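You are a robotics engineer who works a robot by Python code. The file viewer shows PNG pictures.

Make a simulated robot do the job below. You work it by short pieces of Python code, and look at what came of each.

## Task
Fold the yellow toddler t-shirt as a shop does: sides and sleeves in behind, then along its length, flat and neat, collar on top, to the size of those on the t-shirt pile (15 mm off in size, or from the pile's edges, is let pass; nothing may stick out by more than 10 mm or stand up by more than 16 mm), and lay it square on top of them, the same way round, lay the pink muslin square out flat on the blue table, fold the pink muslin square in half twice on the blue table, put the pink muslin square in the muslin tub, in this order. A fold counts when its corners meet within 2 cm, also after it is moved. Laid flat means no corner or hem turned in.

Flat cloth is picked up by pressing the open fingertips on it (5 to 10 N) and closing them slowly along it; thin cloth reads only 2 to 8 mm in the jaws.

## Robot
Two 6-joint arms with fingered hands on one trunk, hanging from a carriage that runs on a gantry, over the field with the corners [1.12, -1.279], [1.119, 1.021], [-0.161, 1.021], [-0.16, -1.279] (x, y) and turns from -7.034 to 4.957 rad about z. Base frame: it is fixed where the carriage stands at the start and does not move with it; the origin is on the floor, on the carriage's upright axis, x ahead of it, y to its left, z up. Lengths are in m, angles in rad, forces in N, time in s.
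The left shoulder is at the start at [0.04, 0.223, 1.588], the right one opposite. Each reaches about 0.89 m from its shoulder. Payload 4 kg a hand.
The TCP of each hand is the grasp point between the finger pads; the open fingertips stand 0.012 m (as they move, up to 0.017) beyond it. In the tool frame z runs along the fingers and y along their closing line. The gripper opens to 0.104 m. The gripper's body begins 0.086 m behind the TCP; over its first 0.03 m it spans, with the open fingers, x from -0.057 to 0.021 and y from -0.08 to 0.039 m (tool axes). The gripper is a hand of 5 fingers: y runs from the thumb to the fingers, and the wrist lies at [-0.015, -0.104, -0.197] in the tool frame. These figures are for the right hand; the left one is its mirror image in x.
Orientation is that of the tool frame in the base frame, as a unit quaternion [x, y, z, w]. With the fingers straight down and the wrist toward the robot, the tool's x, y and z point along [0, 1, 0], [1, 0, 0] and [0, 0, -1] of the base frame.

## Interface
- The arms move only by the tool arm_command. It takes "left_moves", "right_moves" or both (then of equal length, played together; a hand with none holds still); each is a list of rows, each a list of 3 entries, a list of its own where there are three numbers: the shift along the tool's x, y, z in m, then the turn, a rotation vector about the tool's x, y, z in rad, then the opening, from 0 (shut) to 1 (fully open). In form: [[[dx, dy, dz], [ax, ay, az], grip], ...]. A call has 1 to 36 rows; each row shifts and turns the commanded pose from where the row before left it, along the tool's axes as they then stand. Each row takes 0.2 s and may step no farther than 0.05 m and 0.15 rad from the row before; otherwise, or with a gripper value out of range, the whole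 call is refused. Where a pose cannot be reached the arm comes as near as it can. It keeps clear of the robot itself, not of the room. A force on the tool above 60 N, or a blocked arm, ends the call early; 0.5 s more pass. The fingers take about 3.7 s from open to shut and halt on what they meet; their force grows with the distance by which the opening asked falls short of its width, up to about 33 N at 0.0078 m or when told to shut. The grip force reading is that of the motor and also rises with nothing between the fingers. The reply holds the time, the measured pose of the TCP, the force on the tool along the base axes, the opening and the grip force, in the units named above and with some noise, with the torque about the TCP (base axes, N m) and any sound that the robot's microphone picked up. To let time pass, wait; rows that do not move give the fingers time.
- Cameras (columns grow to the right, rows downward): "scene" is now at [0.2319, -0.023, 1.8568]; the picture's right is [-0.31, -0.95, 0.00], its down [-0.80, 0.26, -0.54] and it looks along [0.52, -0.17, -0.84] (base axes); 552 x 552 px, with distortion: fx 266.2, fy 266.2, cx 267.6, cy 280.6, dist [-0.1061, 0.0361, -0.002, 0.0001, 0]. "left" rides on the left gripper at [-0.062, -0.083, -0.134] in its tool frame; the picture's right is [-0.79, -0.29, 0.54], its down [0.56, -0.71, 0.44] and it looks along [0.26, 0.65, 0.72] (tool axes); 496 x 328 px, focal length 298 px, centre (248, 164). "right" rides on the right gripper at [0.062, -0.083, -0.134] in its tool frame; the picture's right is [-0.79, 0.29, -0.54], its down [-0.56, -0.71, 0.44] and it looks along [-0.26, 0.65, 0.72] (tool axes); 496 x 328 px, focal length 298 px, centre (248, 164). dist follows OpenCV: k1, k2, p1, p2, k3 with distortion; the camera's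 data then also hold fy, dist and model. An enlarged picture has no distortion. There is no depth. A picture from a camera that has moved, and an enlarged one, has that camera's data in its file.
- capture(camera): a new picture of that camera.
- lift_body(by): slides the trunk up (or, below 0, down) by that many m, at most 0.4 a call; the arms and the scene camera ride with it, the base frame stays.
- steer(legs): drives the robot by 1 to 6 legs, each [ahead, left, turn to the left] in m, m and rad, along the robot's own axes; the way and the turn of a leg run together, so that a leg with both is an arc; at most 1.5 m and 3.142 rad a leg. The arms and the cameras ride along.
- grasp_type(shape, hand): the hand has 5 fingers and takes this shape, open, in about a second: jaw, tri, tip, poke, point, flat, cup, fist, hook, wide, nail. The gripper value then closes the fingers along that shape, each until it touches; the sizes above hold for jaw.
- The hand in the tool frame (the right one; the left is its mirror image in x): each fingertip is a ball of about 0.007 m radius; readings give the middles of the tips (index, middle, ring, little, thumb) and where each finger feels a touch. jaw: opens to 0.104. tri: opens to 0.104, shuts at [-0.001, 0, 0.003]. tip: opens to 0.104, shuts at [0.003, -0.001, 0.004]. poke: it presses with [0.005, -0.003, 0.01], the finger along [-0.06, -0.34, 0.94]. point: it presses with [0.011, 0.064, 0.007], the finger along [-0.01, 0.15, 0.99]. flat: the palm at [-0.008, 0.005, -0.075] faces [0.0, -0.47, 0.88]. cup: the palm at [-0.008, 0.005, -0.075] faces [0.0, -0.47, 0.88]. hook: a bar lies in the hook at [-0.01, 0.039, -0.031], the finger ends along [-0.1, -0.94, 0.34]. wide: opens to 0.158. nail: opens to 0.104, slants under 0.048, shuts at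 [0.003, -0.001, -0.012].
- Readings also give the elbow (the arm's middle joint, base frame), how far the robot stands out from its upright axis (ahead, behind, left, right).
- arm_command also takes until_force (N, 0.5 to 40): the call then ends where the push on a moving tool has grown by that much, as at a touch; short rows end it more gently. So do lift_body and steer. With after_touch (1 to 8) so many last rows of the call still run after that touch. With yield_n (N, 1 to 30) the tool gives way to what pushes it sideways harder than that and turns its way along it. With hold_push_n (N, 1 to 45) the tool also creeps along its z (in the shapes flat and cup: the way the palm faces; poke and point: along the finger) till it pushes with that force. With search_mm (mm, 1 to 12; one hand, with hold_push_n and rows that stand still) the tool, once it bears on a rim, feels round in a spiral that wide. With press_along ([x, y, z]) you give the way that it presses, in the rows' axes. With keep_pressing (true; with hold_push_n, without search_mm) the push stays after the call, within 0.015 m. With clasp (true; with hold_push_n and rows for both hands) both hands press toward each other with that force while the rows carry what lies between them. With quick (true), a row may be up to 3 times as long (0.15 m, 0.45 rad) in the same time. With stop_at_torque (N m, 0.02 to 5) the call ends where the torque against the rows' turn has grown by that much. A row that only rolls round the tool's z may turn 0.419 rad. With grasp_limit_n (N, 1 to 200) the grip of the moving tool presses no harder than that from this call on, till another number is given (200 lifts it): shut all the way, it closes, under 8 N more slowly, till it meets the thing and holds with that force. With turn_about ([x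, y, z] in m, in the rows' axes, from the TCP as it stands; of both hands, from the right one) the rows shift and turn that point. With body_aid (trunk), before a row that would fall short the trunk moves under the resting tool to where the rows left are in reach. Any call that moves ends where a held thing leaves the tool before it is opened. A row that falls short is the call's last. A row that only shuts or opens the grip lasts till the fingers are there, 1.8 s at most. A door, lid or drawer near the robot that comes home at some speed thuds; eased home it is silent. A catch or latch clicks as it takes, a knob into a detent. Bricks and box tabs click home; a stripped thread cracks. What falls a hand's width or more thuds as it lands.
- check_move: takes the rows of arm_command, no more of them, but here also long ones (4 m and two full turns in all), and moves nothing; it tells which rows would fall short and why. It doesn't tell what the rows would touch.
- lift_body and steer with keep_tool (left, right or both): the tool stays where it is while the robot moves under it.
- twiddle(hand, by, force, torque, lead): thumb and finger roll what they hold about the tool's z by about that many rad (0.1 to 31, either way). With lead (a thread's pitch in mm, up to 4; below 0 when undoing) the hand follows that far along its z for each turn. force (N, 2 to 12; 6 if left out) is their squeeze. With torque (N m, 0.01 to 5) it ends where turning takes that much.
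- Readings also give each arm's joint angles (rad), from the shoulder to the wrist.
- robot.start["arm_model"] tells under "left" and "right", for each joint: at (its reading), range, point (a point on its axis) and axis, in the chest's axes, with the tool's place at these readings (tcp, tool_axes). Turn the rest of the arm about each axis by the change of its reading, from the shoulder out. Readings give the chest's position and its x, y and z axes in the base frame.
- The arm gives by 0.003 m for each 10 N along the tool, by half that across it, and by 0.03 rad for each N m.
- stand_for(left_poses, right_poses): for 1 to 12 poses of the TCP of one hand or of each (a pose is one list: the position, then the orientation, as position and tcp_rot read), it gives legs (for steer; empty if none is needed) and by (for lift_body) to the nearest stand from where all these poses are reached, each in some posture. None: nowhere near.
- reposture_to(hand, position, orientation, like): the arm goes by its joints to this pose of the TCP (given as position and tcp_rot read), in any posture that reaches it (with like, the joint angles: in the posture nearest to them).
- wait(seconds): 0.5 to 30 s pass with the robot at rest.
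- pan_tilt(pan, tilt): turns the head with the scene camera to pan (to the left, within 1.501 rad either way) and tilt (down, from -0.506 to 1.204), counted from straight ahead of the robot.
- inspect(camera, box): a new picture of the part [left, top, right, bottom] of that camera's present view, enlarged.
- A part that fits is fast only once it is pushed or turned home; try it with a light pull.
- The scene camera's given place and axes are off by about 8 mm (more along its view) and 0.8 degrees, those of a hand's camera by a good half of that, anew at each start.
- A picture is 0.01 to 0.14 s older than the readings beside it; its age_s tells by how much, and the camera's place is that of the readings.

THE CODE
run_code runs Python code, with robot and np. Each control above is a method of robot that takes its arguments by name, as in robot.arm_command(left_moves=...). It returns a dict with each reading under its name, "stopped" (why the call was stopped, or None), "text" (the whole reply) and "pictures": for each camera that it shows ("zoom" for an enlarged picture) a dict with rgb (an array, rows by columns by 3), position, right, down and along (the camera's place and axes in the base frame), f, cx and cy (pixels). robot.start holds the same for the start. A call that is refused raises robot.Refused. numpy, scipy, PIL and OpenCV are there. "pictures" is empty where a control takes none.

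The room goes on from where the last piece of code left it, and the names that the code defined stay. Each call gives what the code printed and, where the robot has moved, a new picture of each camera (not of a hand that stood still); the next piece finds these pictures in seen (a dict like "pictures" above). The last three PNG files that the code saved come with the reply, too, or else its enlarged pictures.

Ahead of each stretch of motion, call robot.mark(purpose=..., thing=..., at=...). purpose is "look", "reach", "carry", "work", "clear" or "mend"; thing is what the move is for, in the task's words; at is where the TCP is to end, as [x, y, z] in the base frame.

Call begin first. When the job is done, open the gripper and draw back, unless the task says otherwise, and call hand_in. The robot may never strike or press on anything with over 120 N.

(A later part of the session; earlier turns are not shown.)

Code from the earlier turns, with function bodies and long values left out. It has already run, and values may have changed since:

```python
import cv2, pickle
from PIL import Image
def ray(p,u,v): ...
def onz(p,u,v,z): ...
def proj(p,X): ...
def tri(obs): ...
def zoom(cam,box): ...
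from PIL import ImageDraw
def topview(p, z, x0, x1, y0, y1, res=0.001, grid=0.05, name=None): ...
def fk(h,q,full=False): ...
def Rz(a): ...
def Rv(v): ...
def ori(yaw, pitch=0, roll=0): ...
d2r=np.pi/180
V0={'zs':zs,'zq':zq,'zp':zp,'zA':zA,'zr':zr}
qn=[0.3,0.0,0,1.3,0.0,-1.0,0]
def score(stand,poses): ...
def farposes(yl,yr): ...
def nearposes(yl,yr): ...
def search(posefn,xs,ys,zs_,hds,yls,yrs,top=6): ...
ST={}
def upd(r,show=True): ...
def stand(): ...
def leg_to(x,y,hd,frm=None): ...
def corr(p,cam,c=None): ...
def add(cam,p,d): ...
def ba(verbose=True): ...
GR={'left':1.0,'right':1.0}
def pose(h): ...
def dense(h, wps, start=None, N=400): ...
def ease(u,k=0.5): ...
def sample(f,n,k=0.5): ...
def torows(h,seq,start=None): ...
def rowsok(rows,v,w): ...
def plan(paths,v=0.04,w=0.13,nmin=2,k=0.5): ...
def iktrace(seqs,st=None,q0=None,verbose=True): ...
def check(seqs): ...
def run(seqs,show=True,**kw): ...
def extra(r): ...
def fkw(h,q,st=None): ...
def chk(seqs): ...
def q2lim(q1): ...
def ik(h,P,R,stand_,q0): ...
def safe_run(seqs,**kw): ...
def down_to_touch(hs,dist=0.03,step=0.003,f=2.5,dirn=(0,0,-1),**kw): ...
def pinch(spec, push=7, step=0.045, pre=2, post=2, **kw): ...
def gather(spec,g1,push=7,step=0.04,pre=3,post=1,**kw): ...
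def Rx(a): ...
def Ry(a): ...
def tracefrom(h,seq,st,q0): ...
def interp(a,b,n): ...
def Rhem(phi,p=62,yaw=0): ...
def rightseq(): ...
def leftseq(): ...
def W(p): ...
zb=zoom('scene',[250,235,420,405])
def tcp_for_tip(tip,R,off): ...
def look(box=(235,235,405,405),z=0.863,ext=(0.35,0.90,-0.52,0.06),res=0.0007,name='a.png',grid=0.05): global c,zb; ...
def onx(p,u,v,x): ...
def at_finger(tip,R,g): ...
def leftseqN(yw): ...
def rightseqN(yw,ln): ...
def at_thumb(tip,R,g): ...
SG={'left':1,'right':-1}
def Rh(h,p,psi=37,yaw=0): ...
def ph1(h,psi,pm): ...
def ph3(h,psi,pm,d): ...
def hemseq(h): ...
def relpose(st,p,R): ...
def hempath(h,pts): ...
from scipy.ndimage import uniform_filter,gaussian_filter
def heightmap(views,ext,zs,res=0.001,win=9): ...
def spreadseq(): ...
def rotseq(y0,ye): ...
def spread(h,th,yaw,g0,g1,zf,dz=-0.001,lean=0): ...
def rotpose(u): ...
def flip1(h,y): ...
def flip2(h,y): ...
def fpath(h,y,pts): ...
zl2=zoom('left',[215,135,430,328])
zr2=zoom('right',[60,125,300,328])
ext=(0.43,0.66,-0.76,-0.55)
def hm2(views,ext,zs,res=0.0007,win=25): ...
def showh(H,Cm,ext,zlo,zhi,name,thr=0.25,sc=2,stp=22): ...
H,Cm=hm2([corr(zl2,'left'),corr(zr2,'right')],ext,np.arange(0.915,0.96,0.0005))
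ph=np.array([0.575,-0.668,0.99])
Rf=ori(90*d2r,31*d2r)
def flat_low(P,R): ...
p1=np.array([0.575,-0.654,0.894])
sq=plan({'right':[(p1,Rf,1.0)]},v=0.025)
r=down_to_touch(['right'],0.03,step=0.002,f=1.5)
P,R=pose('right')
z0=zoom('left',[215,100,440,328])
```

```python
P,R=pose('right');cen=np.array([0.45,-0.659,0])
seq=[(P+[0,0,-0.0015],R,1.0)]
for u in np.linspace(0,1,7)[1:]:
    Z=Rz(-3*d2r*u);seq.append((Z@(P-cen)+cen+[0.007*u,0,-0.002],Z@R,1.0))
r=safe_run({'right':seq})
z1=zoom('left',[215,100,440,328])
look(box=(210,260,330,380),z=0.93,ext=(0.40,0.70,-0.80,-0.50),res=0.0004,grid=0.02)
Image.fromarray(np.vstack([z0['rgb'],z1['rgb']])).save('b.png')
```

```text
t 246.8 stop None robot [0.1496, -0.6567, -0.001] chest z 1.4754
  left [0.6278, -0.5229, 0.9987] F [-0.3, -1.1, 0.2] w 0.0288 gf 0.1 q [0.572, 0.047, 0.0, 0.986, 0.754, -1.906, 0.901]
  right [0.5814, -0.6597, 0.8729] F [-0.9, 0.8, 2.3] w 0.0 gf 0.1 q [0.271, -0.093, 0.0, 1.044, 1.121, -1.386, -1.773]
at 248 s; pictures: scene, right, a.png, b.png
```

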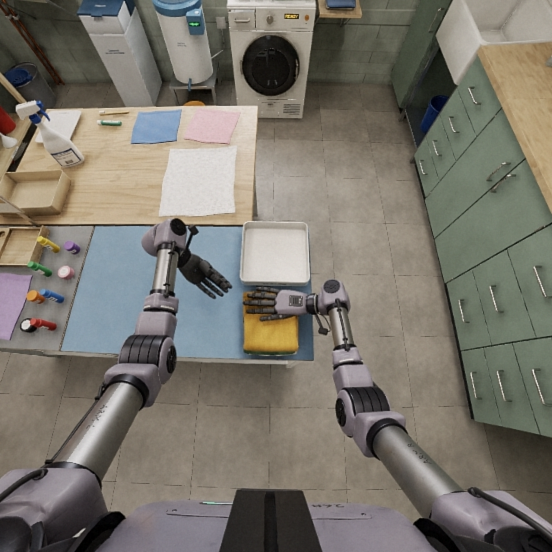

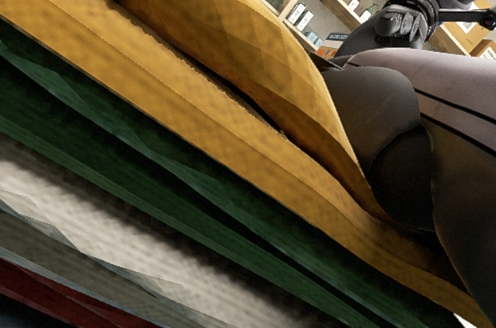

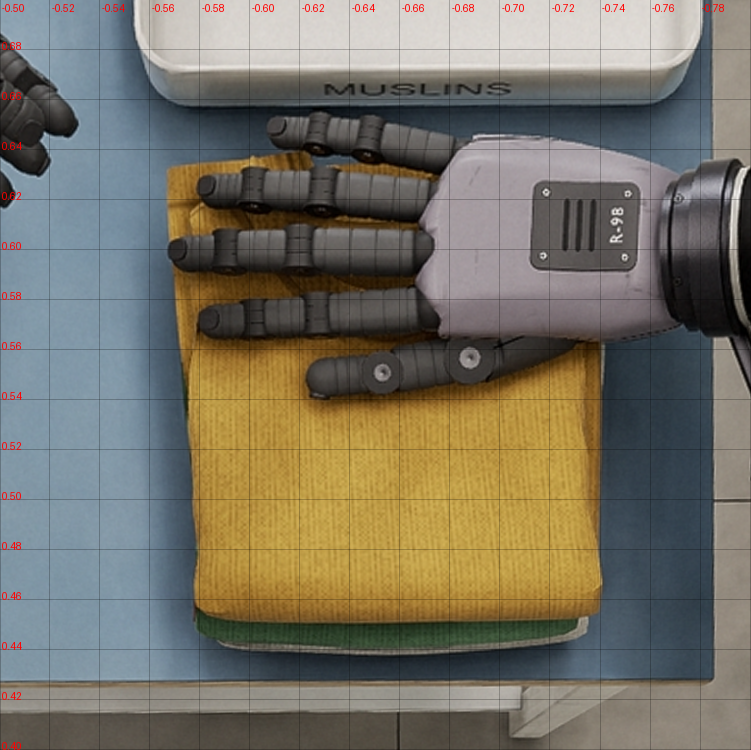

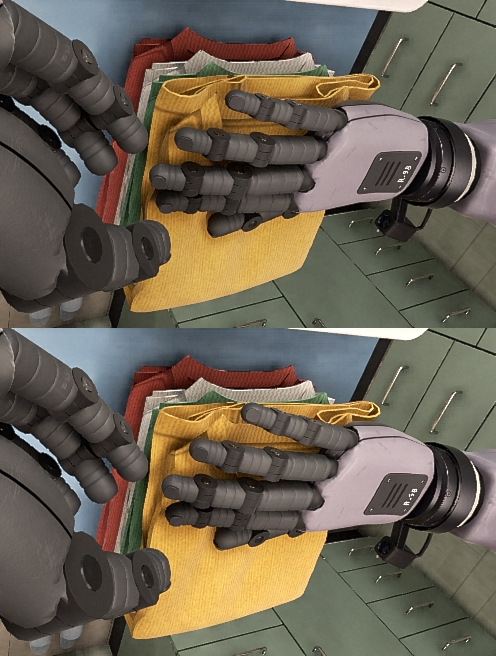

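```python
P,R=pose('right')
seq=[(P+np.array(d),R,1.0) for d in ([0.0015,-0.001,0],[0.003,-0.002,0])]
safe_run({'right':seq},show=False)
r=down_to_touch(['right'],0.012,step=0.0015,f=6)
P,R=pose('right')
Rf2=ori(90*d2r,30*d2r)
sq=plan({'right':[(P+[0,0,0.025],R,1.0),(np.array([0.54,-0.662,0.915]),Rf2,1.0),(np.array([0.478,-0.662,0.905]),Rf2,1.0)]},v=0.02);iktrace(sq);safe_run(sq)
look(box=(210,260,330,380),z=0.93,ext=(0.40,0.70,-0.80,-0.50),res=0.0004,grid=0.02);zs_=zb
zl=zoom('left',[235,120,435,252]);Image.fromarray(zl['rgb']).resize((992,656),Image.LANCZOS).save('b.png')
zs_=zoom('scene',[232,282,310,360]);Image.fromarray(zs_['rgb']).resize((1104,1104),Image.LANCZOS).save('c.png')
```

```text
t 252.8 stop stopped in row 5 (right hand): the force on the tool changed by as much as was asked; the commanded pose now lies on the row's line, as far along as the tool got robot [0.1496, -0.6568, -0.001] chest z 1.4753
  left [0.6282, -0.5231, 0.9989] F [-0.6, -0.7, 0.3] w 0.0288 gf 0.1 q [0.572, 0.047, 0.0, 0.986, 0.754, -1.906, 0.901]
  right [0.5852, -0.6614, 0.8717] F [-0.4, 0.1, 3.3] w 0.0959 gf 0.1 q [0.286, -0.089, 0.0, 1.016, 1.124, -1.382, -1.782]
right n 11 maxerr 0.0000 at 4 margin 0.05 at 10 maxdq 0.09 min|q6| 1.38 min elbow 1.02 end [-0.08 -0.14  0.    1.58  1.03 -1.54 -1.64]
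t 255.9 stop None robot [0.1496, -0.6568, -0.001] chest z 1.4754
  left [0.6279, -0.5231, 0.9988] F [-0.7, -0.6, 0.4] w 0.0288 gf 0.2 q [0.572, 0.047, 0.0, 0.986, 0.754, -1.906, 0.901]
  right [0.4774, -0.6625, 0.9041] F [0.0, 0.0, 0.1] w 0.0959 gf 0.0 q [-0.086, -0.134, 0.0, 1.581, 1.038, -1.538, -1.635]
at 256 s; pictures: scene, right, a.png, b.png, c.png
```

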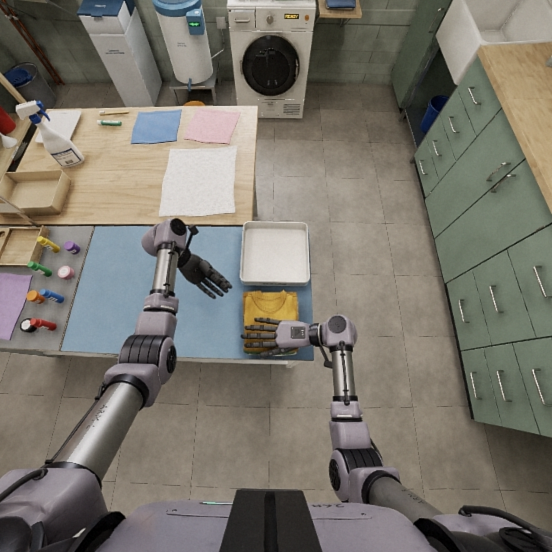

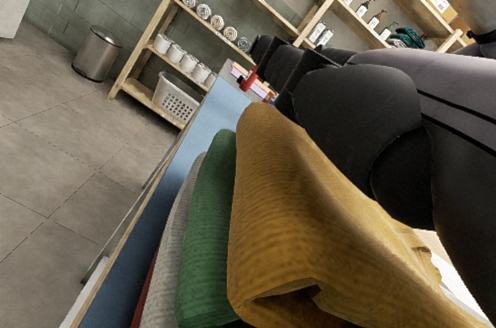

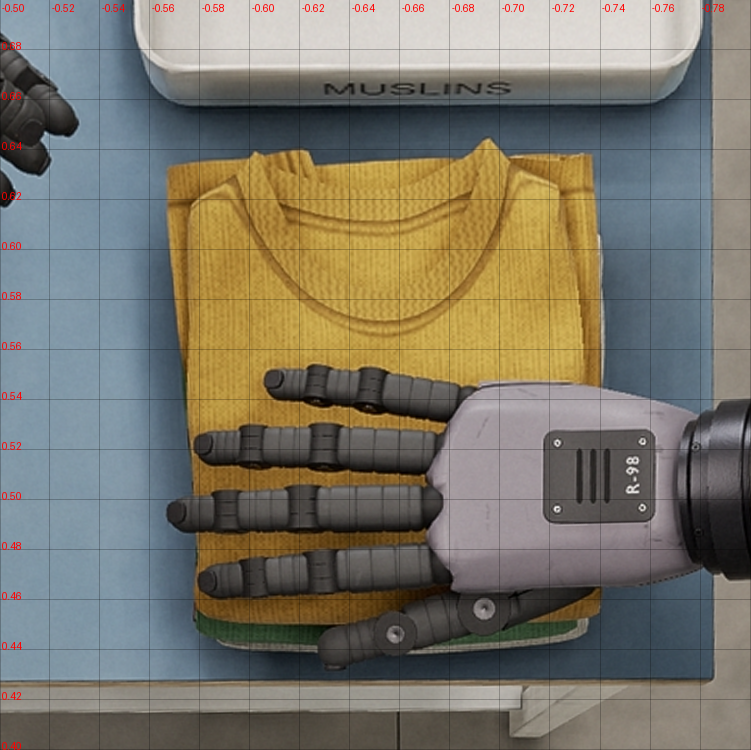

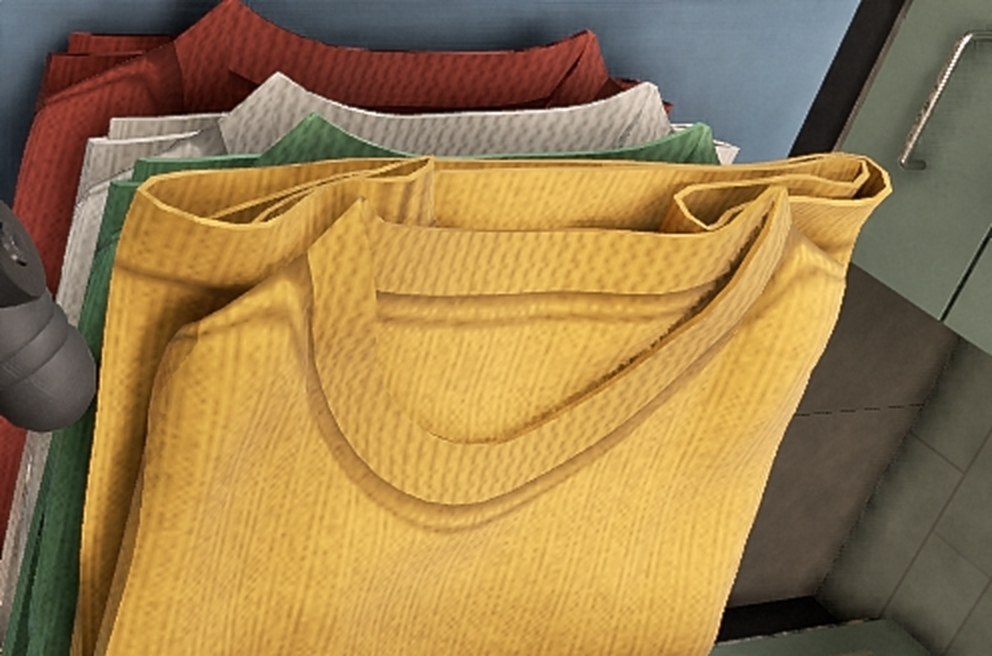

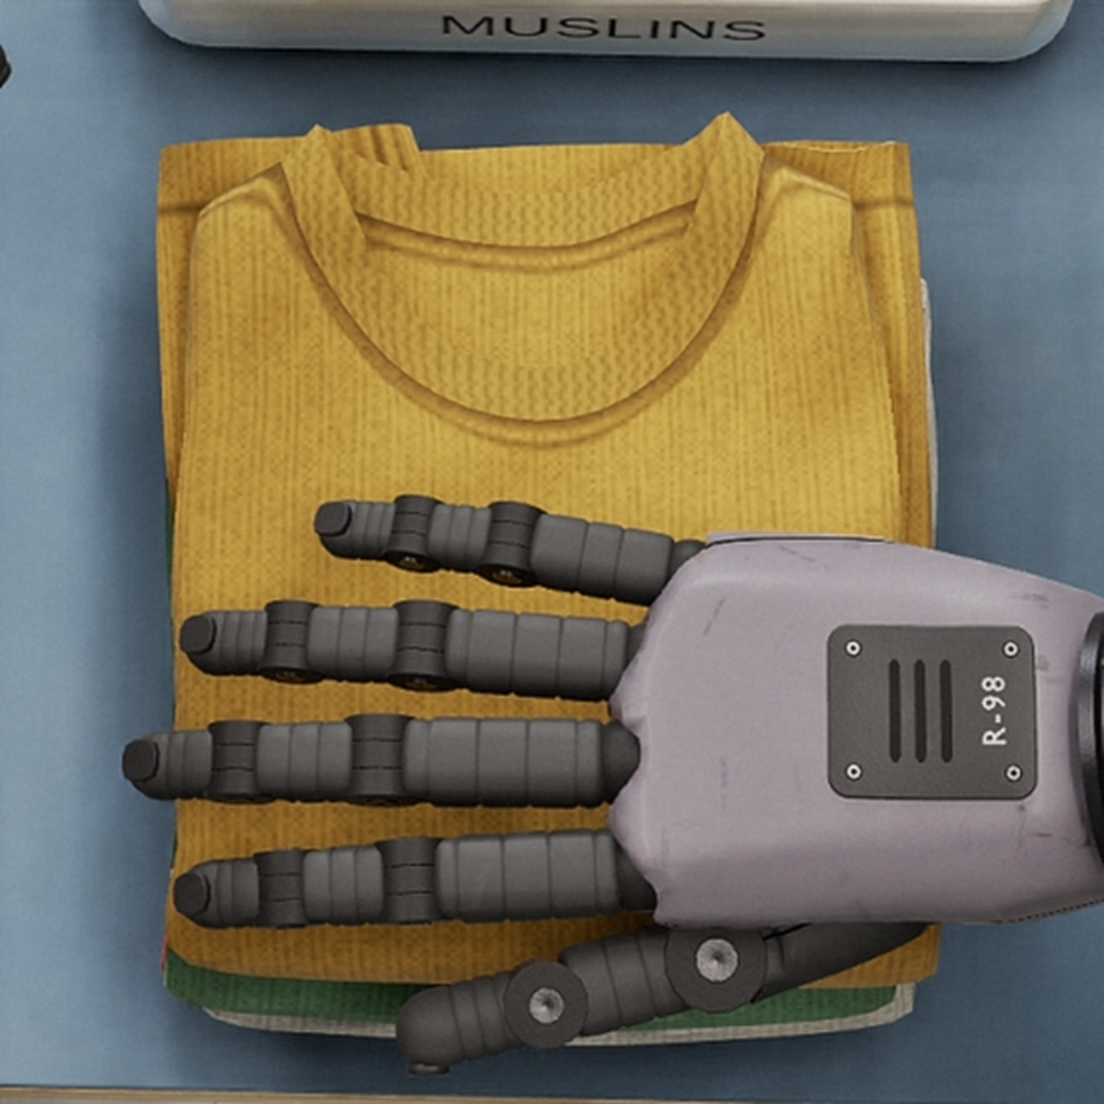

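```python
Rf3=ori(90*d2r,27*d2r)
zr0=zoom('right',[120,70,440,328])
sq=plan({'right':[(np.array([0.472,-0.664,0.887]),Rf3,1.0)]},v=0.01);safe_run(sq,show=False)
r=down_to_touch(['right'],0.03,step=0.003,f=8)
P,R=pose('right');print(flat_low(P,R))
zp_=zoom('left',[215,135,430,328])
sq=plan({'right':[(P+[0,0,0.012],R,1.0),(np.array([0.477,-0.6625,0.904]),Rf2,1.0)]},v=0.012);safe_run(sq)
zr1=zoom('right',[120,70,440,328])
Image.fromarray(np.hstack([zr0['rgb'],zr1['rgb']])).save('a.png');Image.fromarray(zp_['rgb']).save('b.png')
```

```text
t 258.9 stop stopped in row 8 (right hand): the force on the tool changed by as much as was asked; the commanded pose now lies on the row's line, as far along as the tool got robot [0.1496, -0.6568, -0.001] chest z 1.4754
  left [0.628, -0.5231, 0.9988] F [-0.3, -0.7, 0.2] w 0.0288 gf 0.0 q [0.572, 0.047, 0.0, 0.986, 0.754, -1.906, 0.901]
  right [0.4731, -0.6633, 0.8717] F [-0.4, -0.2, 4.0] w 0.0959 gf 0.1 q [-0.07, -0.143, 0.0, 1.48, 0.988, -1.487, -1.714]
0.9304427588087848
t 260.6 stop None robot [0.1496, -0.6568, -0.001] chest z 1.4754
  left [0.6279, -0.5232, 0.9988] F [-0.5, -1.0, 0.2] w 0.0288 gf 0.1 q [0.572, 0.047, 0.0, 0.986, 0.754, -1.906, 0.901]
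  right [0.4754, -0.6634, 0.903] F [-0.2, -0.2, -0.1] w 0.0959 gf 0.1 q [-0.091, -0.138, 0.0, 1.585, 1.026, -1.541, -1.641]
at 261 s; pictures: scene, a.png, b.png
```

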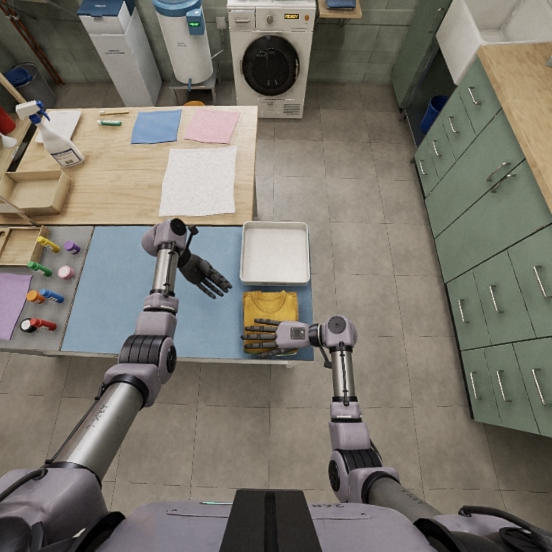

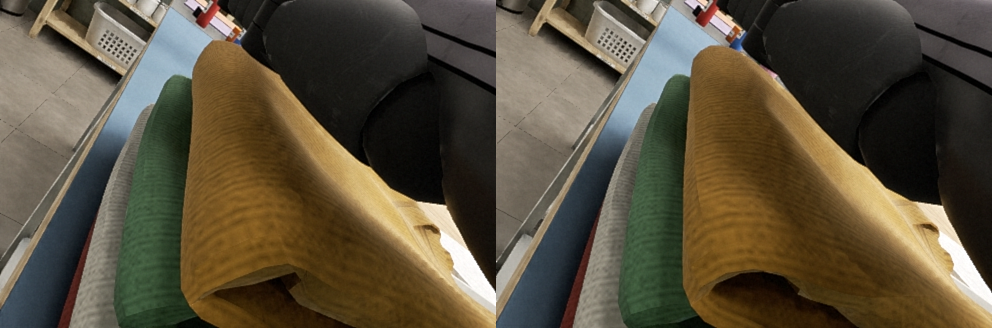

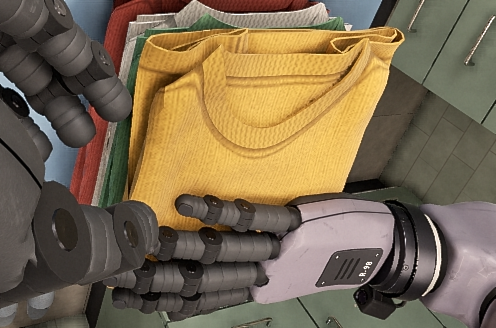

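```python
zk=zoom('scene',[170,85,270,165]);Image.fromarray(zk['rgb']).save('b.png')
ck=corr(zk,'scene');c6=corr(V0['t6'],'scene')
topview(ck,0.865,1.2,1.75,-0.68,-0.1,res=0.001,grid=0.05,name='a.png')
Image.fromarray(V0['t6']['rgb']).save('c.png')
```

```text
at 261 s; pictures: b.png, a.png, c.png
```

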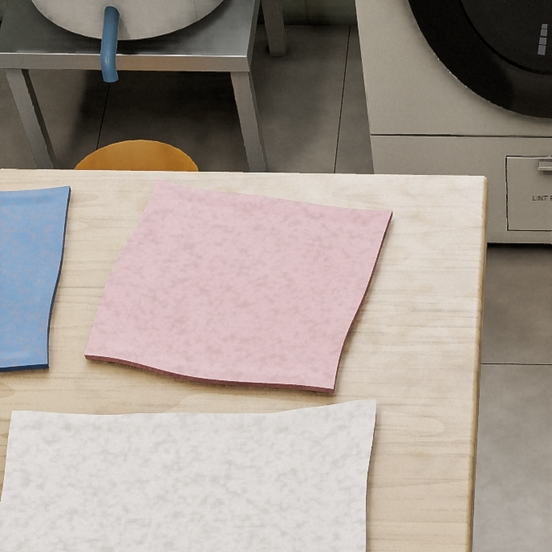

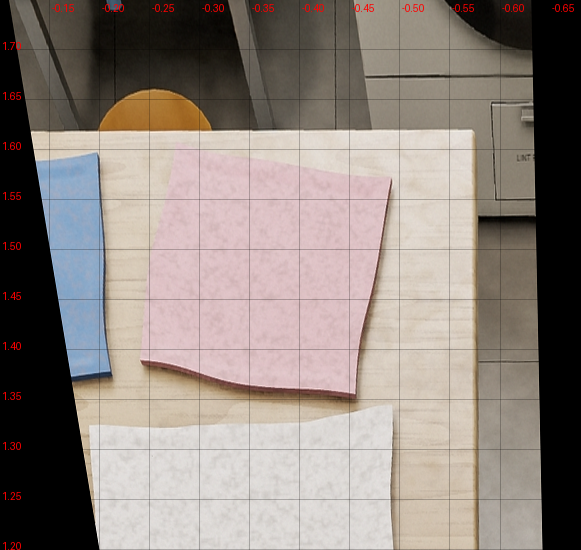

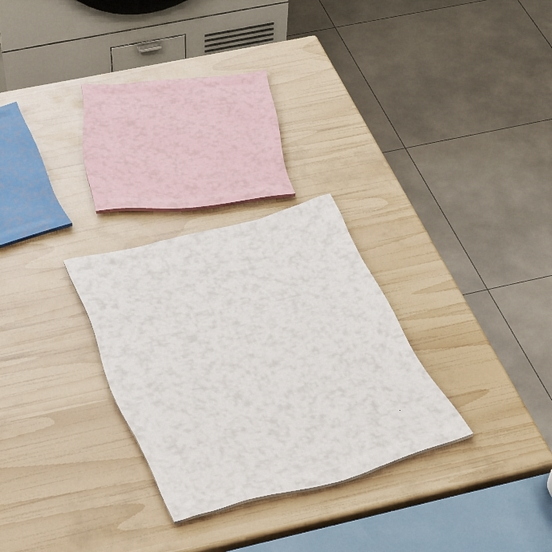

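```python
ym=-0.375
def farseq(h,p,psi):
    y=ym+SG[h]*0.085
    return [(np.array([x,y,z]),Rh(h,pp,psi),0) for x,z,pp in [(1.66,0.97,-30),(1.69,0.86,p),(1.62,0.845,p),(1.645,0.86,p),(1.635,0.93,p+15),(1.58,1.03,-25),(1.52,1.1,-5)]]
res=[]
for p in (-50,-62,-75):
  for psi in (35,45,55,65):
    for z in (1.25,1.3,1.35,1.4):
        Q,M=tracefrom('left',farseq('left',p,psi),(1.105,ym,0,z),[0.3,0,0,1.4,0.6,-1.6,0.8])
        res.append((round(float(M[:5].min()),3),int(M[:5].argmin()),np.round(M[5:],2).tolist(),p,psi,z))
res.sort(reverse=True)
for r in res[:20]: print(r)
```

```text
(0.233, 0, [0.22, -0.03], -62, 65, 1.3)
(0.228, 2, [0.22, -0.17], -50, 65, 1.25)
(0.224, 4, [0.22, -0.03], -50, 65, 1.3)
(0.22, 4, [0.21, 0.07], -50, 65, 1.35)
(0.206, 4, [0.22, -0.17], -62, 65, 1.25)
(0.189, 4, [0.02, -0.16], -50, 55, 1.25)
(0.179, 4, [0.13, -0.06], -50, 55, 1.3)
(0.178, 4, [0.13, 0.04], -50, 55, 1.35)
(0.176, 4, [0.13, -0.06], -62, 55, 1.3)
(0.133, 4, [-0.06, -0.11], -50, 45, 1.3)
(0.085, 4, [-0.26, -0.33], -50, 35, 1.3)
(0.081, 4, [0.22, -0.17], -75, 65, 1.25)
(0.071, 4, [0.02, -0.16], -62, 55, 1.25)
(0.071, 4, [-0.24, -0.28], -50, 45, 1.25)
(0.022, 1, [0.04, -0.13], -50, 45, 1.35)
(-0.026, 4, [-0.49, -0.51], -50, 35, 1.25)
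(-0.078, 4, [-0.24, -0.28], -62, 45, 1.25)
(-0.31, 1, [0.14, 0.09], -62, 55, 1.4)
(-0.324, 1, [-0.06, -0.11], -75, 45, 1.3)
(-0.324, 1, [-0.06, -0.12], -62, 35, 1.35)
at 261 s; pictures: none, as the robot has not moved
```

```python
def Rp(h): return ori(-SG[h]*75*d2r,16*d2r)
st=stand();PL,RL=pose('left');PR,RR=pose('right')
for h in SG: print(tracefrom(h,[(np.array([x,ym+SG[h]*0.07,z]),Rp(h),0) for x,z in [(1.5,0.955),(1.5,0.875),(1.59,0.875)]],(1.105,ym,0,1.33),qn))
robot.mark(purpose='reach',thing='pink muslin square',at=[1.50,-0.44,0.875])
gl=relpose(st,[0.40,0.10,1.10],Rp('left'));gr=relpose(st,[0.40,-0.115,1.10],Rp('right'))
sq=plan({'left':[(PL+[-0.02,0,0.05],Rh('left',-48,58),0.2),(*gl,0.1)],'right':[(PR+[0.0,-0.02,0.07],RR,1.0),(*gr,1.0)]},v=0.035,w=0.145,k=0.3)
iktrace(sq);safe_run(sq)
r=upd(robot.grasp_type(shape='jaw',hand='right'));GR['right']=1.0
look(box=(210,260,330,380),z=0.93,ext=(0.40,0.70,-0.80,-0.50),res=0.0004,grid=0.02);
```

```text
(array([[ 0.0336, -0.2096,  0.    ,  2.1996,  0.7168, -1.8688, -0.9798],
       [-0.038 , -0.1653,  0.    ,  2.011 ,  0.7294, -1.6669, -1.1457],
       [ 0.2169, -0.1191,  0.    ,  1.7073,  0.763 , -1.597 , -1.1456]]), array([-0.0134,  0.0305,  0.0802]))
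(array([[ 0.0337, -0.2095,  0.    ,  2.1996,  0.7168, -1.8688, -0.9799],
       [-0.0379, -0.1653,  0.    ,  2.011 ,  0.7293, -1.6669, -1.1458],
       [ 0.217 , -0.1191,  0.    ,  1.7074,  0.7629, -1.597 , -1.1455]]), array([-0.0134,  0.0305,  0.0803]))
left n 21 maxerr 0.0000 at 4 margin 0.10 at 0 maxdq 0.21 min|q6| 1.73 min elbow 0.99 end [ 0.04 -0.04  0.    2.2   0.87 -1.8  -0.91]
right n 21 maxerr 0.0000 at 9 margin 0.05 at 0 maxdq 0.05 min|q6| 1.54 min elbow 1.58 end [ 0.03  0.04  0.    2.2   0.94 -1.76 -0.88]
t 265.3 stop None robot [0.1496, -0.6567, -0.001] chest z 1.4754
  left [0.5499, -0.5567, 1.1] F [-0.6, -0.2, 0.6] w 0.0115 gf 0.0 q [0.044, -0.052, 0.0, 2.192, 0.867, -1.808, -0.911]
  right [0.5501, -0.7717, 1.0997] F [-0.1, -0.2, 0.0] w 0.0959 gf 0.0 q [0.03, 0.051, 0.0, 2.204, 0.948, -1.752, -0.869]
t 266.2 stop None robot [0.1496, -0.6568, -0.001] chest z 1.4754
  left [0.5499, -0.5569, 1.0998] F [-0.3, 0.0, 0.5] w 0.0115 gf 0.0 q [0.044, -0.052, 0.0, 2.192, 0.867, -1.808, -0.909]
  right [0.5499, -0.7718, 1.0995] F [-0.1, -0.2, -0.1] w 0.0973 gf 0.0 q [0.03, 0.049, 0.0, 2.204, 0.948, -1.752, -0.869]
at 267 s; pictures: scene, right, left, a.png
```

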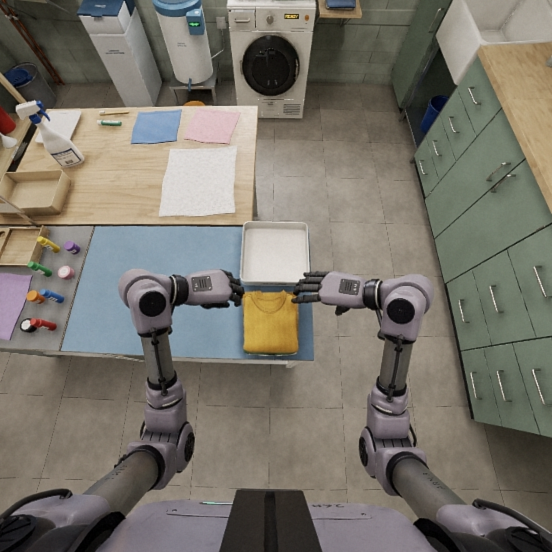

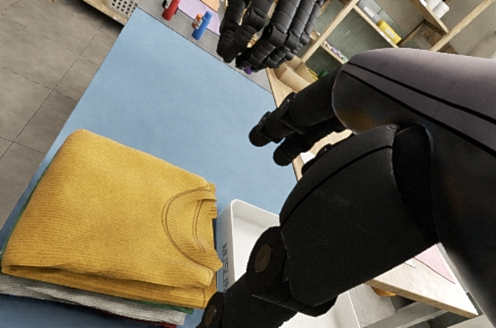

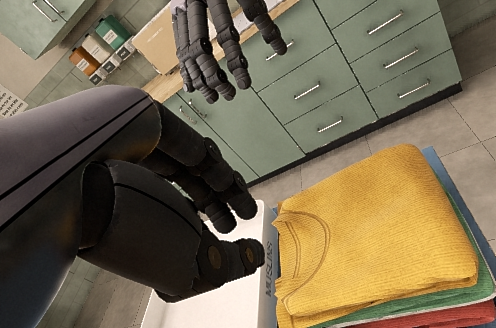

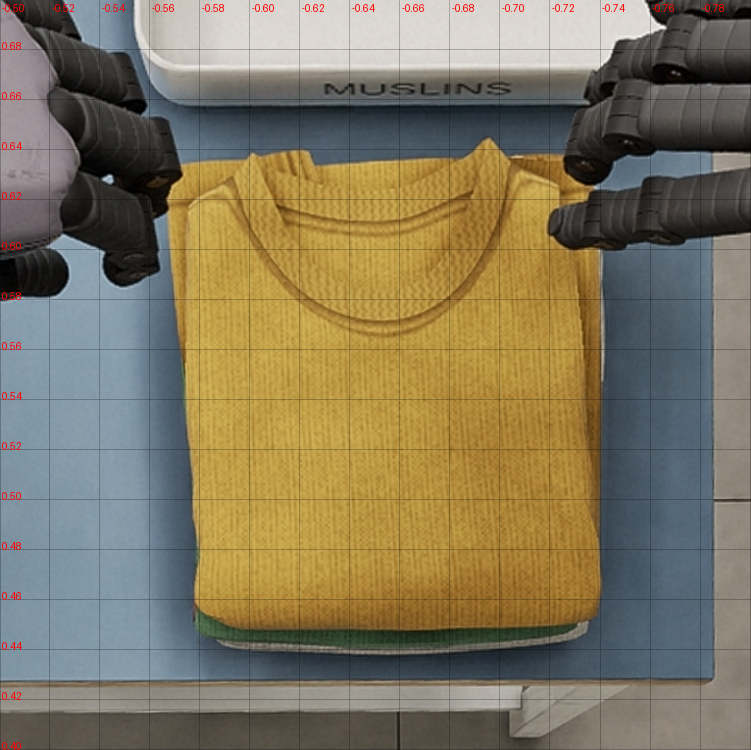

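```python
zl=zoom('left',[255,130,496,328]);zr_=zoom('right',[0,115,250,328])
Image.fromarray(zl['rgb']).resize((992,656),Image.LANCZOS).save('a.png');Image.fromarray(zr_['rgb']).resize((992,656),Image.LANCZOS).save('b.png')
def ony(p,u,v,y):
    o,d=ray(p,u,v); return o+d*(y-o[1])/d[1]
print(ony(corr(seen['right'],'right'),82,129,-0.584),ony(corr(seen['right'],'right'),130,148,-0.582),ony(corr(seen['right'],'right'),200,177,-0.582))
print(ony(corr(seen['left'],'left'),408,144,-0.733),ony(corr(seen['left'],'left'),350,167,-0.728),ony(corr(seen['left'],'left'),282,200,-0.722))
```

```text
[ 0.4577 -0.584   0.9438] [ 0.5108 -0.582   0.9435] [ 0.6052 -0.582   0.944 ]
[ 0.4594 -0.733   0.9426] [ 0.5256 -0.728   0.9485] [ 0.6232 -0.722   0.9456]
at 267 s; pictures: a.png, b.png
```

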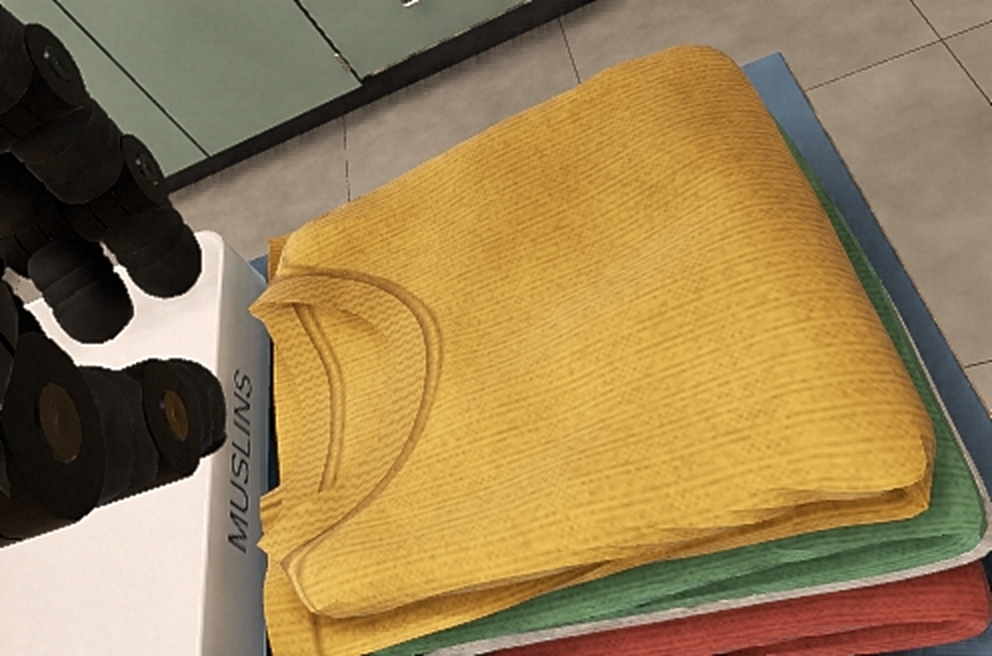

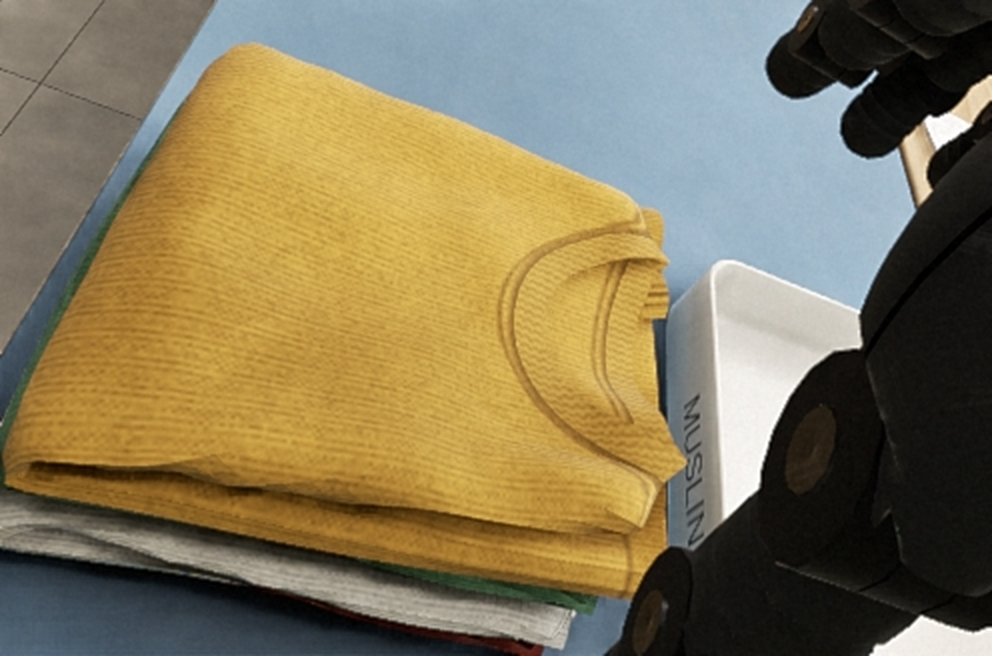

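```python
robot.mark(purpose='reach',thing='pink muslin square',at=[1.50,-0.45,0.875])
r=upd(robot.steer(legs=[leg_to(1.105,-0.368,0)]));extra(r)
r=upd(robot.lift_body(by=1.35-stand()[3]))
zk=zoom('scene',[190,245,350,385]);Image.fromarray(zk['rgb']).save('b.png')
topview(corr(zk,'scene'),0.865,1.28,1.70,-0.62,-0.15,res=0.0006,grid=0.05,name='a.png')
```

```text
t 271.9 stop None robot [1.0941, -0.3721, -0.006] chest z 1.4754
  left [1.4977, -0.2739, 1.1005] F [-0.5, -0.5, 1.0] w 0.0115 gf 0.1 q [0.044, -0.052, 0.0, 2.194, 0.867, -1.81, -0.908]
  right [1.4964, -0.4891, 1.0995] F [0.2, 0.0, 0.1] w 0.0982 gf 0.1 q [0.03, 0.051, 0.0, 2.203, 0.949, -1.752, -0.869]
   | left_fingertips: [[-0.0074, 0.0123, 0.0042], [0.0103, 0.013, 0.0041], [0.0268, 0.0127, -0.0002], [0.0455, 0.0147, -0.0123], [-0.0003, -0.0138, 0.003]]
   | right_fingertips: [[0.0111, 0.0593, 0.003], [-0.0095, 0.0588, 0.0043], [-0.0314, 0.0593, 0.0002], [-0.0544, 0.0534, -0.0181], [0.0001, -0.0594, 0.0025]]
t 274.0 stop None robot [1.0936, -0.3723, -0.006] chest z 1.3499
  left [1.4967, -0.2745, 0.9754] F [-0.3, -0.3, 0.6] w 0.0115 gf 0.1 q [0.044, -0.054, 0.0, 2.196, 0.867, -1.81, -0.908]
  right [1.4953, -0.4897, 0.9746] F [0.2, -0.1, 0.0] w 0.0982 gf 0.0 q [0.03, 0.052, 0.0, 2.204, 0.951, -1.752, -0.867]
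at 274 s; pictures: scene, right, left, b.png, a.png
```

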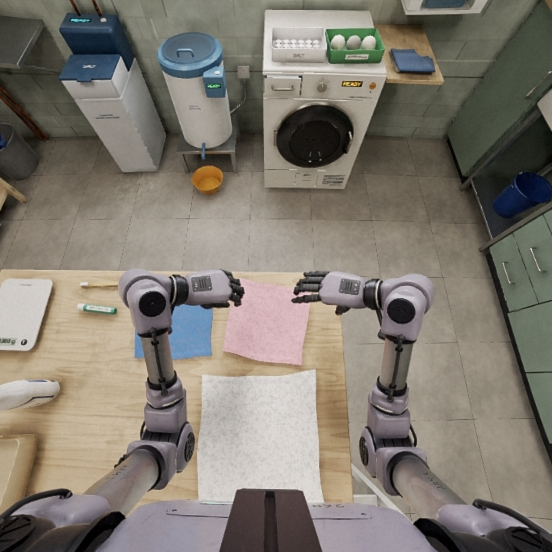

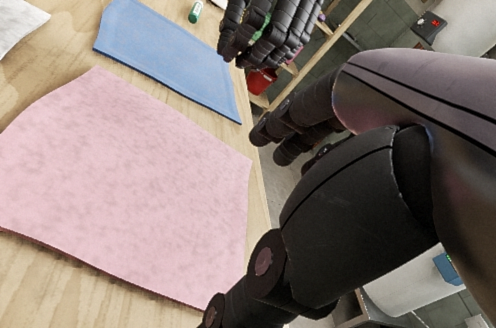

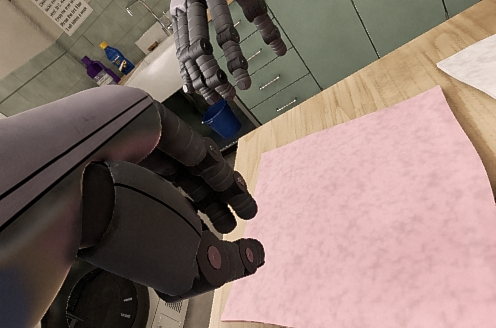

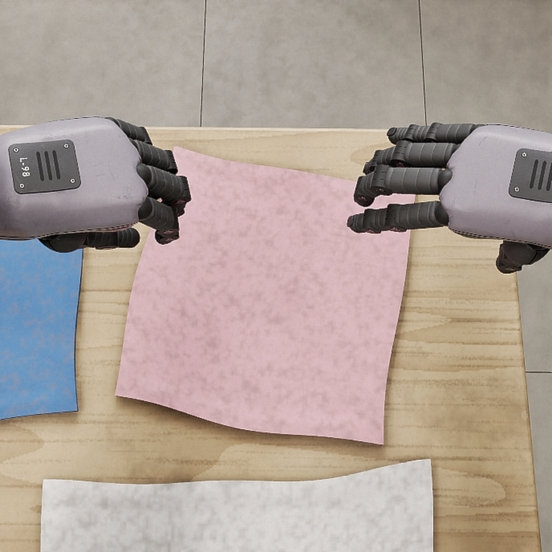

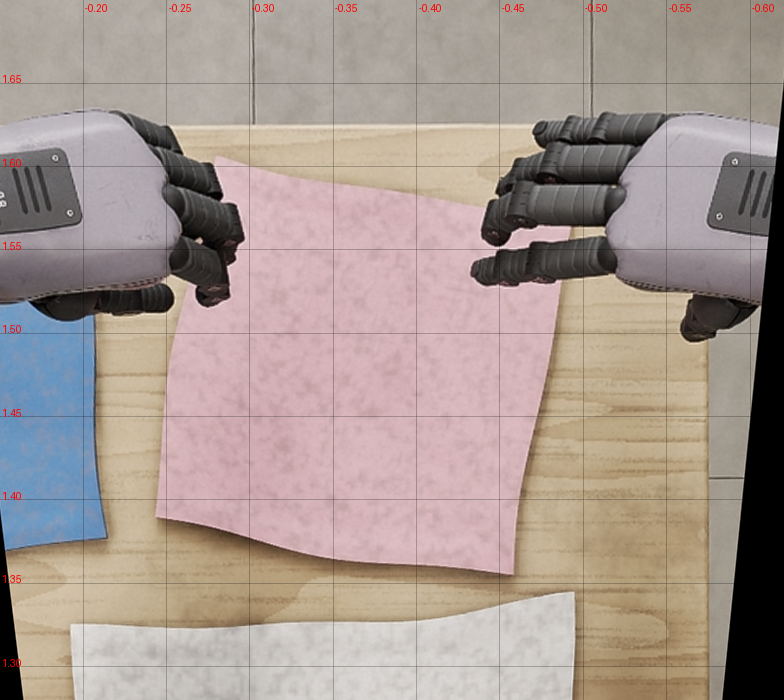

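```python
cs=corr(zk,'scene');cl=corr(seen['left'],'left');cr=corr(seen['right'],'right')
print('NL',tri([(cs,115,396),(cr,96,67)]));print('FL',tri([(cs,174,147),(cr,251,160),(cl,222,320)]));print('NR',tri([(cs,383,444),(cl,440,86)]))
print('FR',onz(cl,262,153,0.866),'table corner',onz(cl,238,139,0.86),'edge',onz(cs,200,127,0.86),onz(cs,380,129,0.86),onz(cr,258,170,0.86))
def Rp(h,yw=0): return ori((-SG[h]*78+yw)*d2r,22*d2r)
for h in SG: print(tracefrom(h,[(np.array([x,-0.372+SG[h]*0.078,z]),Rp(h),0) for x,z in [(1.5,0.93),(1.5,0.875),(1.59,0.875)]],stand(),qn))
```

```text
NL (array([ 1.39  , -0.2427,  0.8612]), [np.float64(0.0003731636257305056), np.float64(0.0003731636257308237)])
FL (array([ 1.6052, -0.2798,  0.8663]), [np.float64(0.00043153570807500014), np.float64(0.001009311619462682), np.float64(0.0013219466965230806)])
NR (array([ 1.3562, -0.4578,  0.866 ]), [np.float64(0.0006837587943104489), np.float64(0.0006837587943101075)])
FR [ 1.5722 -0.4954  0.866 ] table corner [ 1.6296 -0.5749  0.86  ] edge [ 1.6271 -0.3014  0.86  ] [ 1.6276 -0.4643  0.86  ] [ 1.6203 -0.2866  0.86  ]
(array([[ 0.0049, -0.0274,  0.    ,  2.0416,  0.9717, -1.6542, -1.0636],
       [-0.0157, -0.0235,  0.    ,  1.8899,  0.9706, -1.5559, -1.2054],
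       [ 0.2497, -0.0156,  0.    ,  1.5663,  0.9791, -1.5179, -1.25  ]]), array([0.1686, 0.1724, 0.1883]))
(array([[ 0.0142, -0.0484,  0.    ,  2.0318,  0.9571, -1.6703, -1.0751],
       [-0.0066, -0.0413,  0.    ,  1.8802,  0.9571, -1.5693, -1.2152],
       [ 0.259 , -0.0316,  0.    ,  1.5537,  0.9663, -1.5255, -1.2589]]), array([0.1477, 0.1546, 0.1737]))
at 274 s; pictures: none, as the robot has not moved
```

```python
def Rp(h,yw=0): return ori((-SG[h]*80+yw)*d2r,17*d2r)
def mpt(h,c,a): return np.array(c)+Rz(a*d2r)@np.array([0.028,SG[h]*0.085,0])
c0=[1.481,-0.369,0]
sq={}
for h in SG:
    f=dense(h,[(at_thumb(mpt(h,c0,-9)+[0,0,0.93],Rp(h,-9),0.4),Rp(h,-9),0.35 if h=='right' else 0.1),(at_thumb(mpt(h,c0,-9)+[0,0,0.884],Rp(h,-9),0.1),Rp(h,-9),0.1)])
    s=sample(f,16,0.2);g0=GR[h];sq[h]=[(p,R,max(0.1,g0-0.06*(i+1))) for i,(p,R,g) in enumerate(s)]
iktrace(sq);safe_run(sq)
r=down_to_touch(['left','right'],0.021,f=2.5)
for h in SG: P,R=pose(h);print(h,P+R@ST[h+'_fingertips'][4],P+R@ST[h+'_fingertips'][1])
```

```text
left n 16 maxerr 0.0000 at 1 margin 0.05 at 6 maxdq 0.04 min|q6| 1.78 min elbow 1.78 end [ 0.15 -0.08  0.    1.78  0.88 -1.78 -1.27]
right n 16 maxerr 0.0000 at 6 margin -0.04 at 8 maxdq 0.06 min|q6| 1.59 min elbow 1.99 end [-0.04 -0.15  0.    1.99  0.74 -1.59 -1.12]
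NOT RUN ["right hand would fall short: row 7, 8 (row 7: the arm would meet the robot's body; short by 0.006 m and 0.0 rad; another posture of the arm reaches the last pose; with body_aid the robot looks for a place from which the rows are in reach)"]
Traceback (most recent call last):
  File "code108", line 8, in <module>
    iktrace(sq);safe_run(sq)
                ~~~~~~~~^^^^
  File "code17", line 9, in safe_run
    print('NOT RUN',t);raise RuntimeError('short')
                       ^^^^^^^^^^^^^^^^^^^^^^^^^^^
RuntimeError: short
at 274 s; pictures: scene
```

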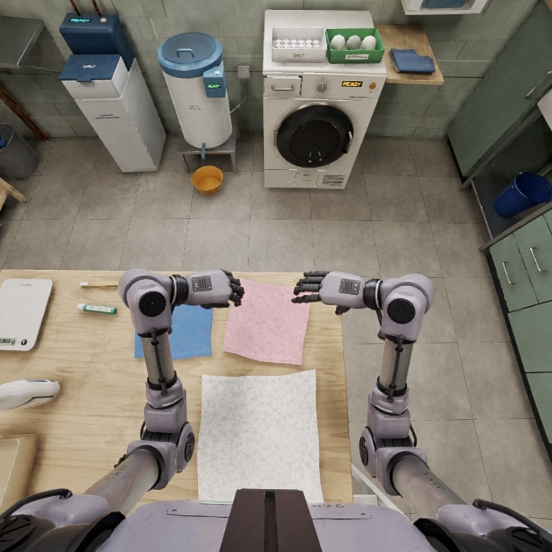

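```python
print(ST.keys())
print(GR, stand())
r=robot.capture(camera='scene')
from PIL import Image
Image.fromarray(r['pictures']['scene']['rgb']).resize((1104,1104)).save('a.png')
```

```text
dict_keys(['stopped', 'time_s', 'left_position', 'left_tcp_rot', 'left_contact_force', 'left_ft_torque', 'left_gripper_width', 'left_grip_force', 'left_shape', 'left_fingertips', 'left_joint angles', 'left_elbow', 'right_position', 'right_tcp_rot', 'right_contact_force', 'right_ft_torque', 'right_gripper_width', 'right_grip_force', 'right_shape', 'right_fingertips', 'right_joint angles', 'right_elbow', 'trunk travel left (down, up)', 'robot x, y, heading', 'stands out', 'chest position', 'chest axes', 'head pan, tilt', 'arm_model', 'cut short', 'left hand out of reach, approached as far as the arm can', "left joints allow a turn about the tool's z of", "right joints allow a turn about the tool's z of", 'stopped in row 10 (right hand)', 'left_mean force', 'right_mean force', 'stopped in row 6 (right hand)', 'stopped in row 7 (left hand)', 'stopped in row 7 (right hand)', 'stopped in row 9 (left hand)', 'stopped in row 8 (left hand)', 'left_touch', 'right_touch', 'stopped in row 12 (right hand)', 'stopped in row 5 (right hand)', 'stopped in row 8 (right hand)'])
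{'left': 0.1, 'right': 1.0} (1.0936, -0.3723, -0.006, 1.3499)
at 274 s; pictures: a.png
```

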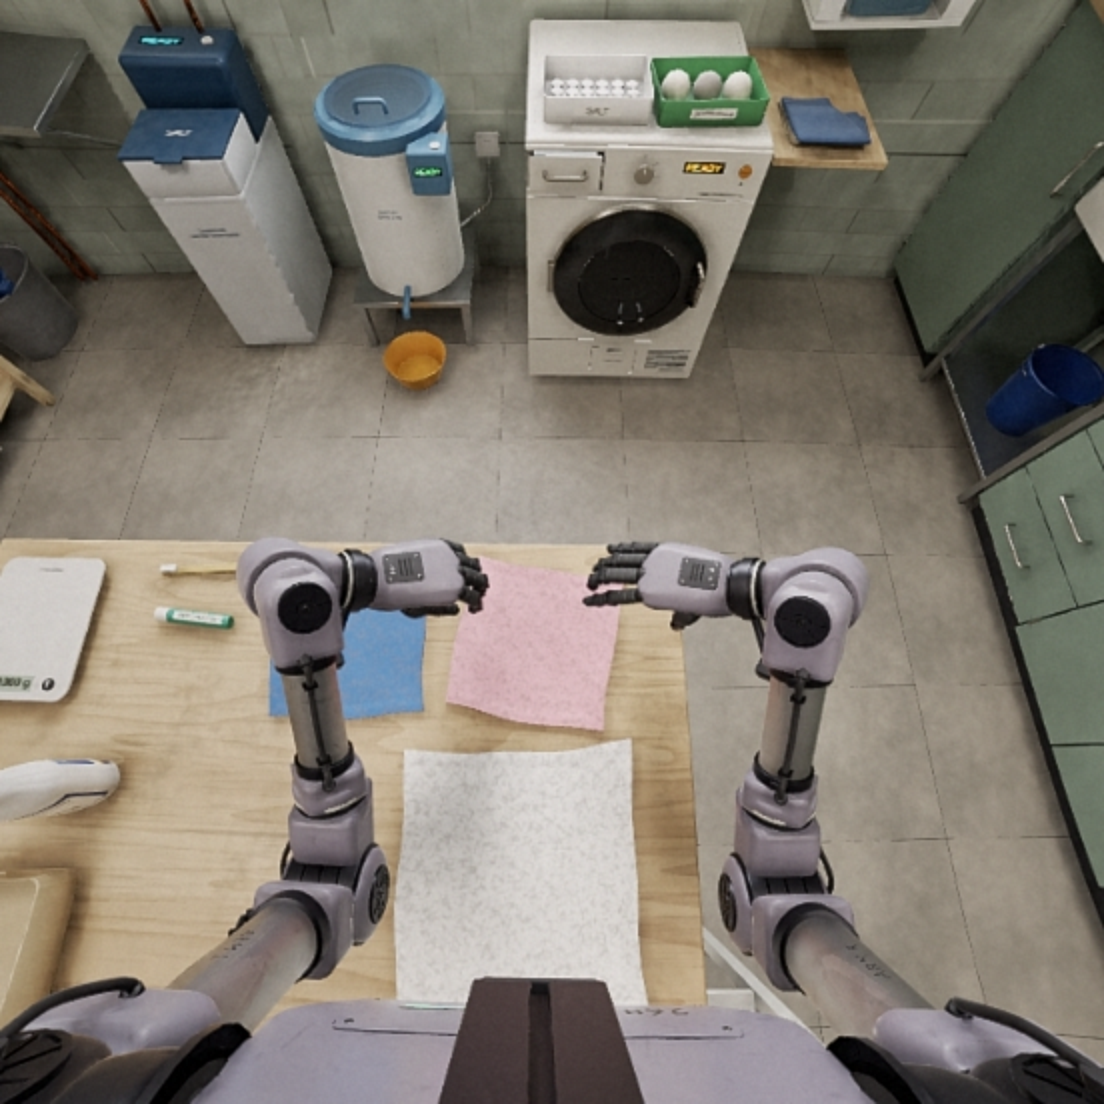

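```python
def Rp(h,yw=0): return ori((-SG[h]*80+yw)*d2r,20*d2r)
def mpt(h,c,a): return np.array(c)+Rz(a*d2r)@np.array([0.033,SG[h]*0.086,0])
seqs={}
n=10
for h in('left','right'):
    P,R=pose(h);g0=GR[h]
    Rf=Rp(h,-5 if h=='left' else -3);Pf=at_thumb(mpt(h,c0,-9)+[0,0,0.886],Rf,0.1)
    s=[]
    for i,(p,r,_) in enumerate(interp((P,R),(Pf,Rf),n)):
        u=ease((i+1)/n,0.6)
        s.append((P+(Pf-P)*u,r,max(0.1,g0-0.11*(i+1))))
    seqs[h]=s;print(h,Pf)
iktrace(seqs);print(chk(seqs))
# preview of the slide
c1=np.array([1.567,-0.372,0])
sl={}
for h in('left','right'):
    y0=-5 if h=='left' else -3
    sl[h]=seqs[h]+[(at_thumb(mpt(h,np.array(c0)+(c1-c0)*u,-9*(1-u))+[0,0,0.872],Rp(h,y0+9*u),0.1),Rp(h,y0+9*u),0.1) for u in np.linspace(0,1,9)]
iktrace(sl);print(chk(sl))
```

```text
left [ 1.528  -0.2996  0.893 ]
right [ 1.5025 -0.4489  0.893 ]
left n 10 maxerr 0.0000 at 5 margin 0.14 at 8 maxdq 0.05 min|q6| 1.70 min elbow 1.79 end [ 0.13 -0.05  0.    1.79  0.95 -1.7  -1.23]
right n 10 maxerr 0.0000 at 0 margin 0.12 at 9 maxdq 0.04 min|q6| 1.62 min elbow 1.94 end [ 0.   -0.08  0.    1.94  0.89 -1.62 -1.16]
['every row is in reach']
left n 19 maxerr 0.0000 at 10 margin 0.14 at 8 maxdq 0.05 min|q6| 1.51 min elbow 1.56 end [ 0.28 -0.04  0.    1.56  0.91 -1.51 -1.22]
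right n 19 maxerr 0.0000 at 18 margin 0.12 at 9 maxdq 0.07 min|q6| 1.59 min elbow 1.43 end [ 0.37 -0.04  0.    1.43  0.95 -1.63 -1.34]
['every row is in reach']
at 274 s; pictures: scene
```

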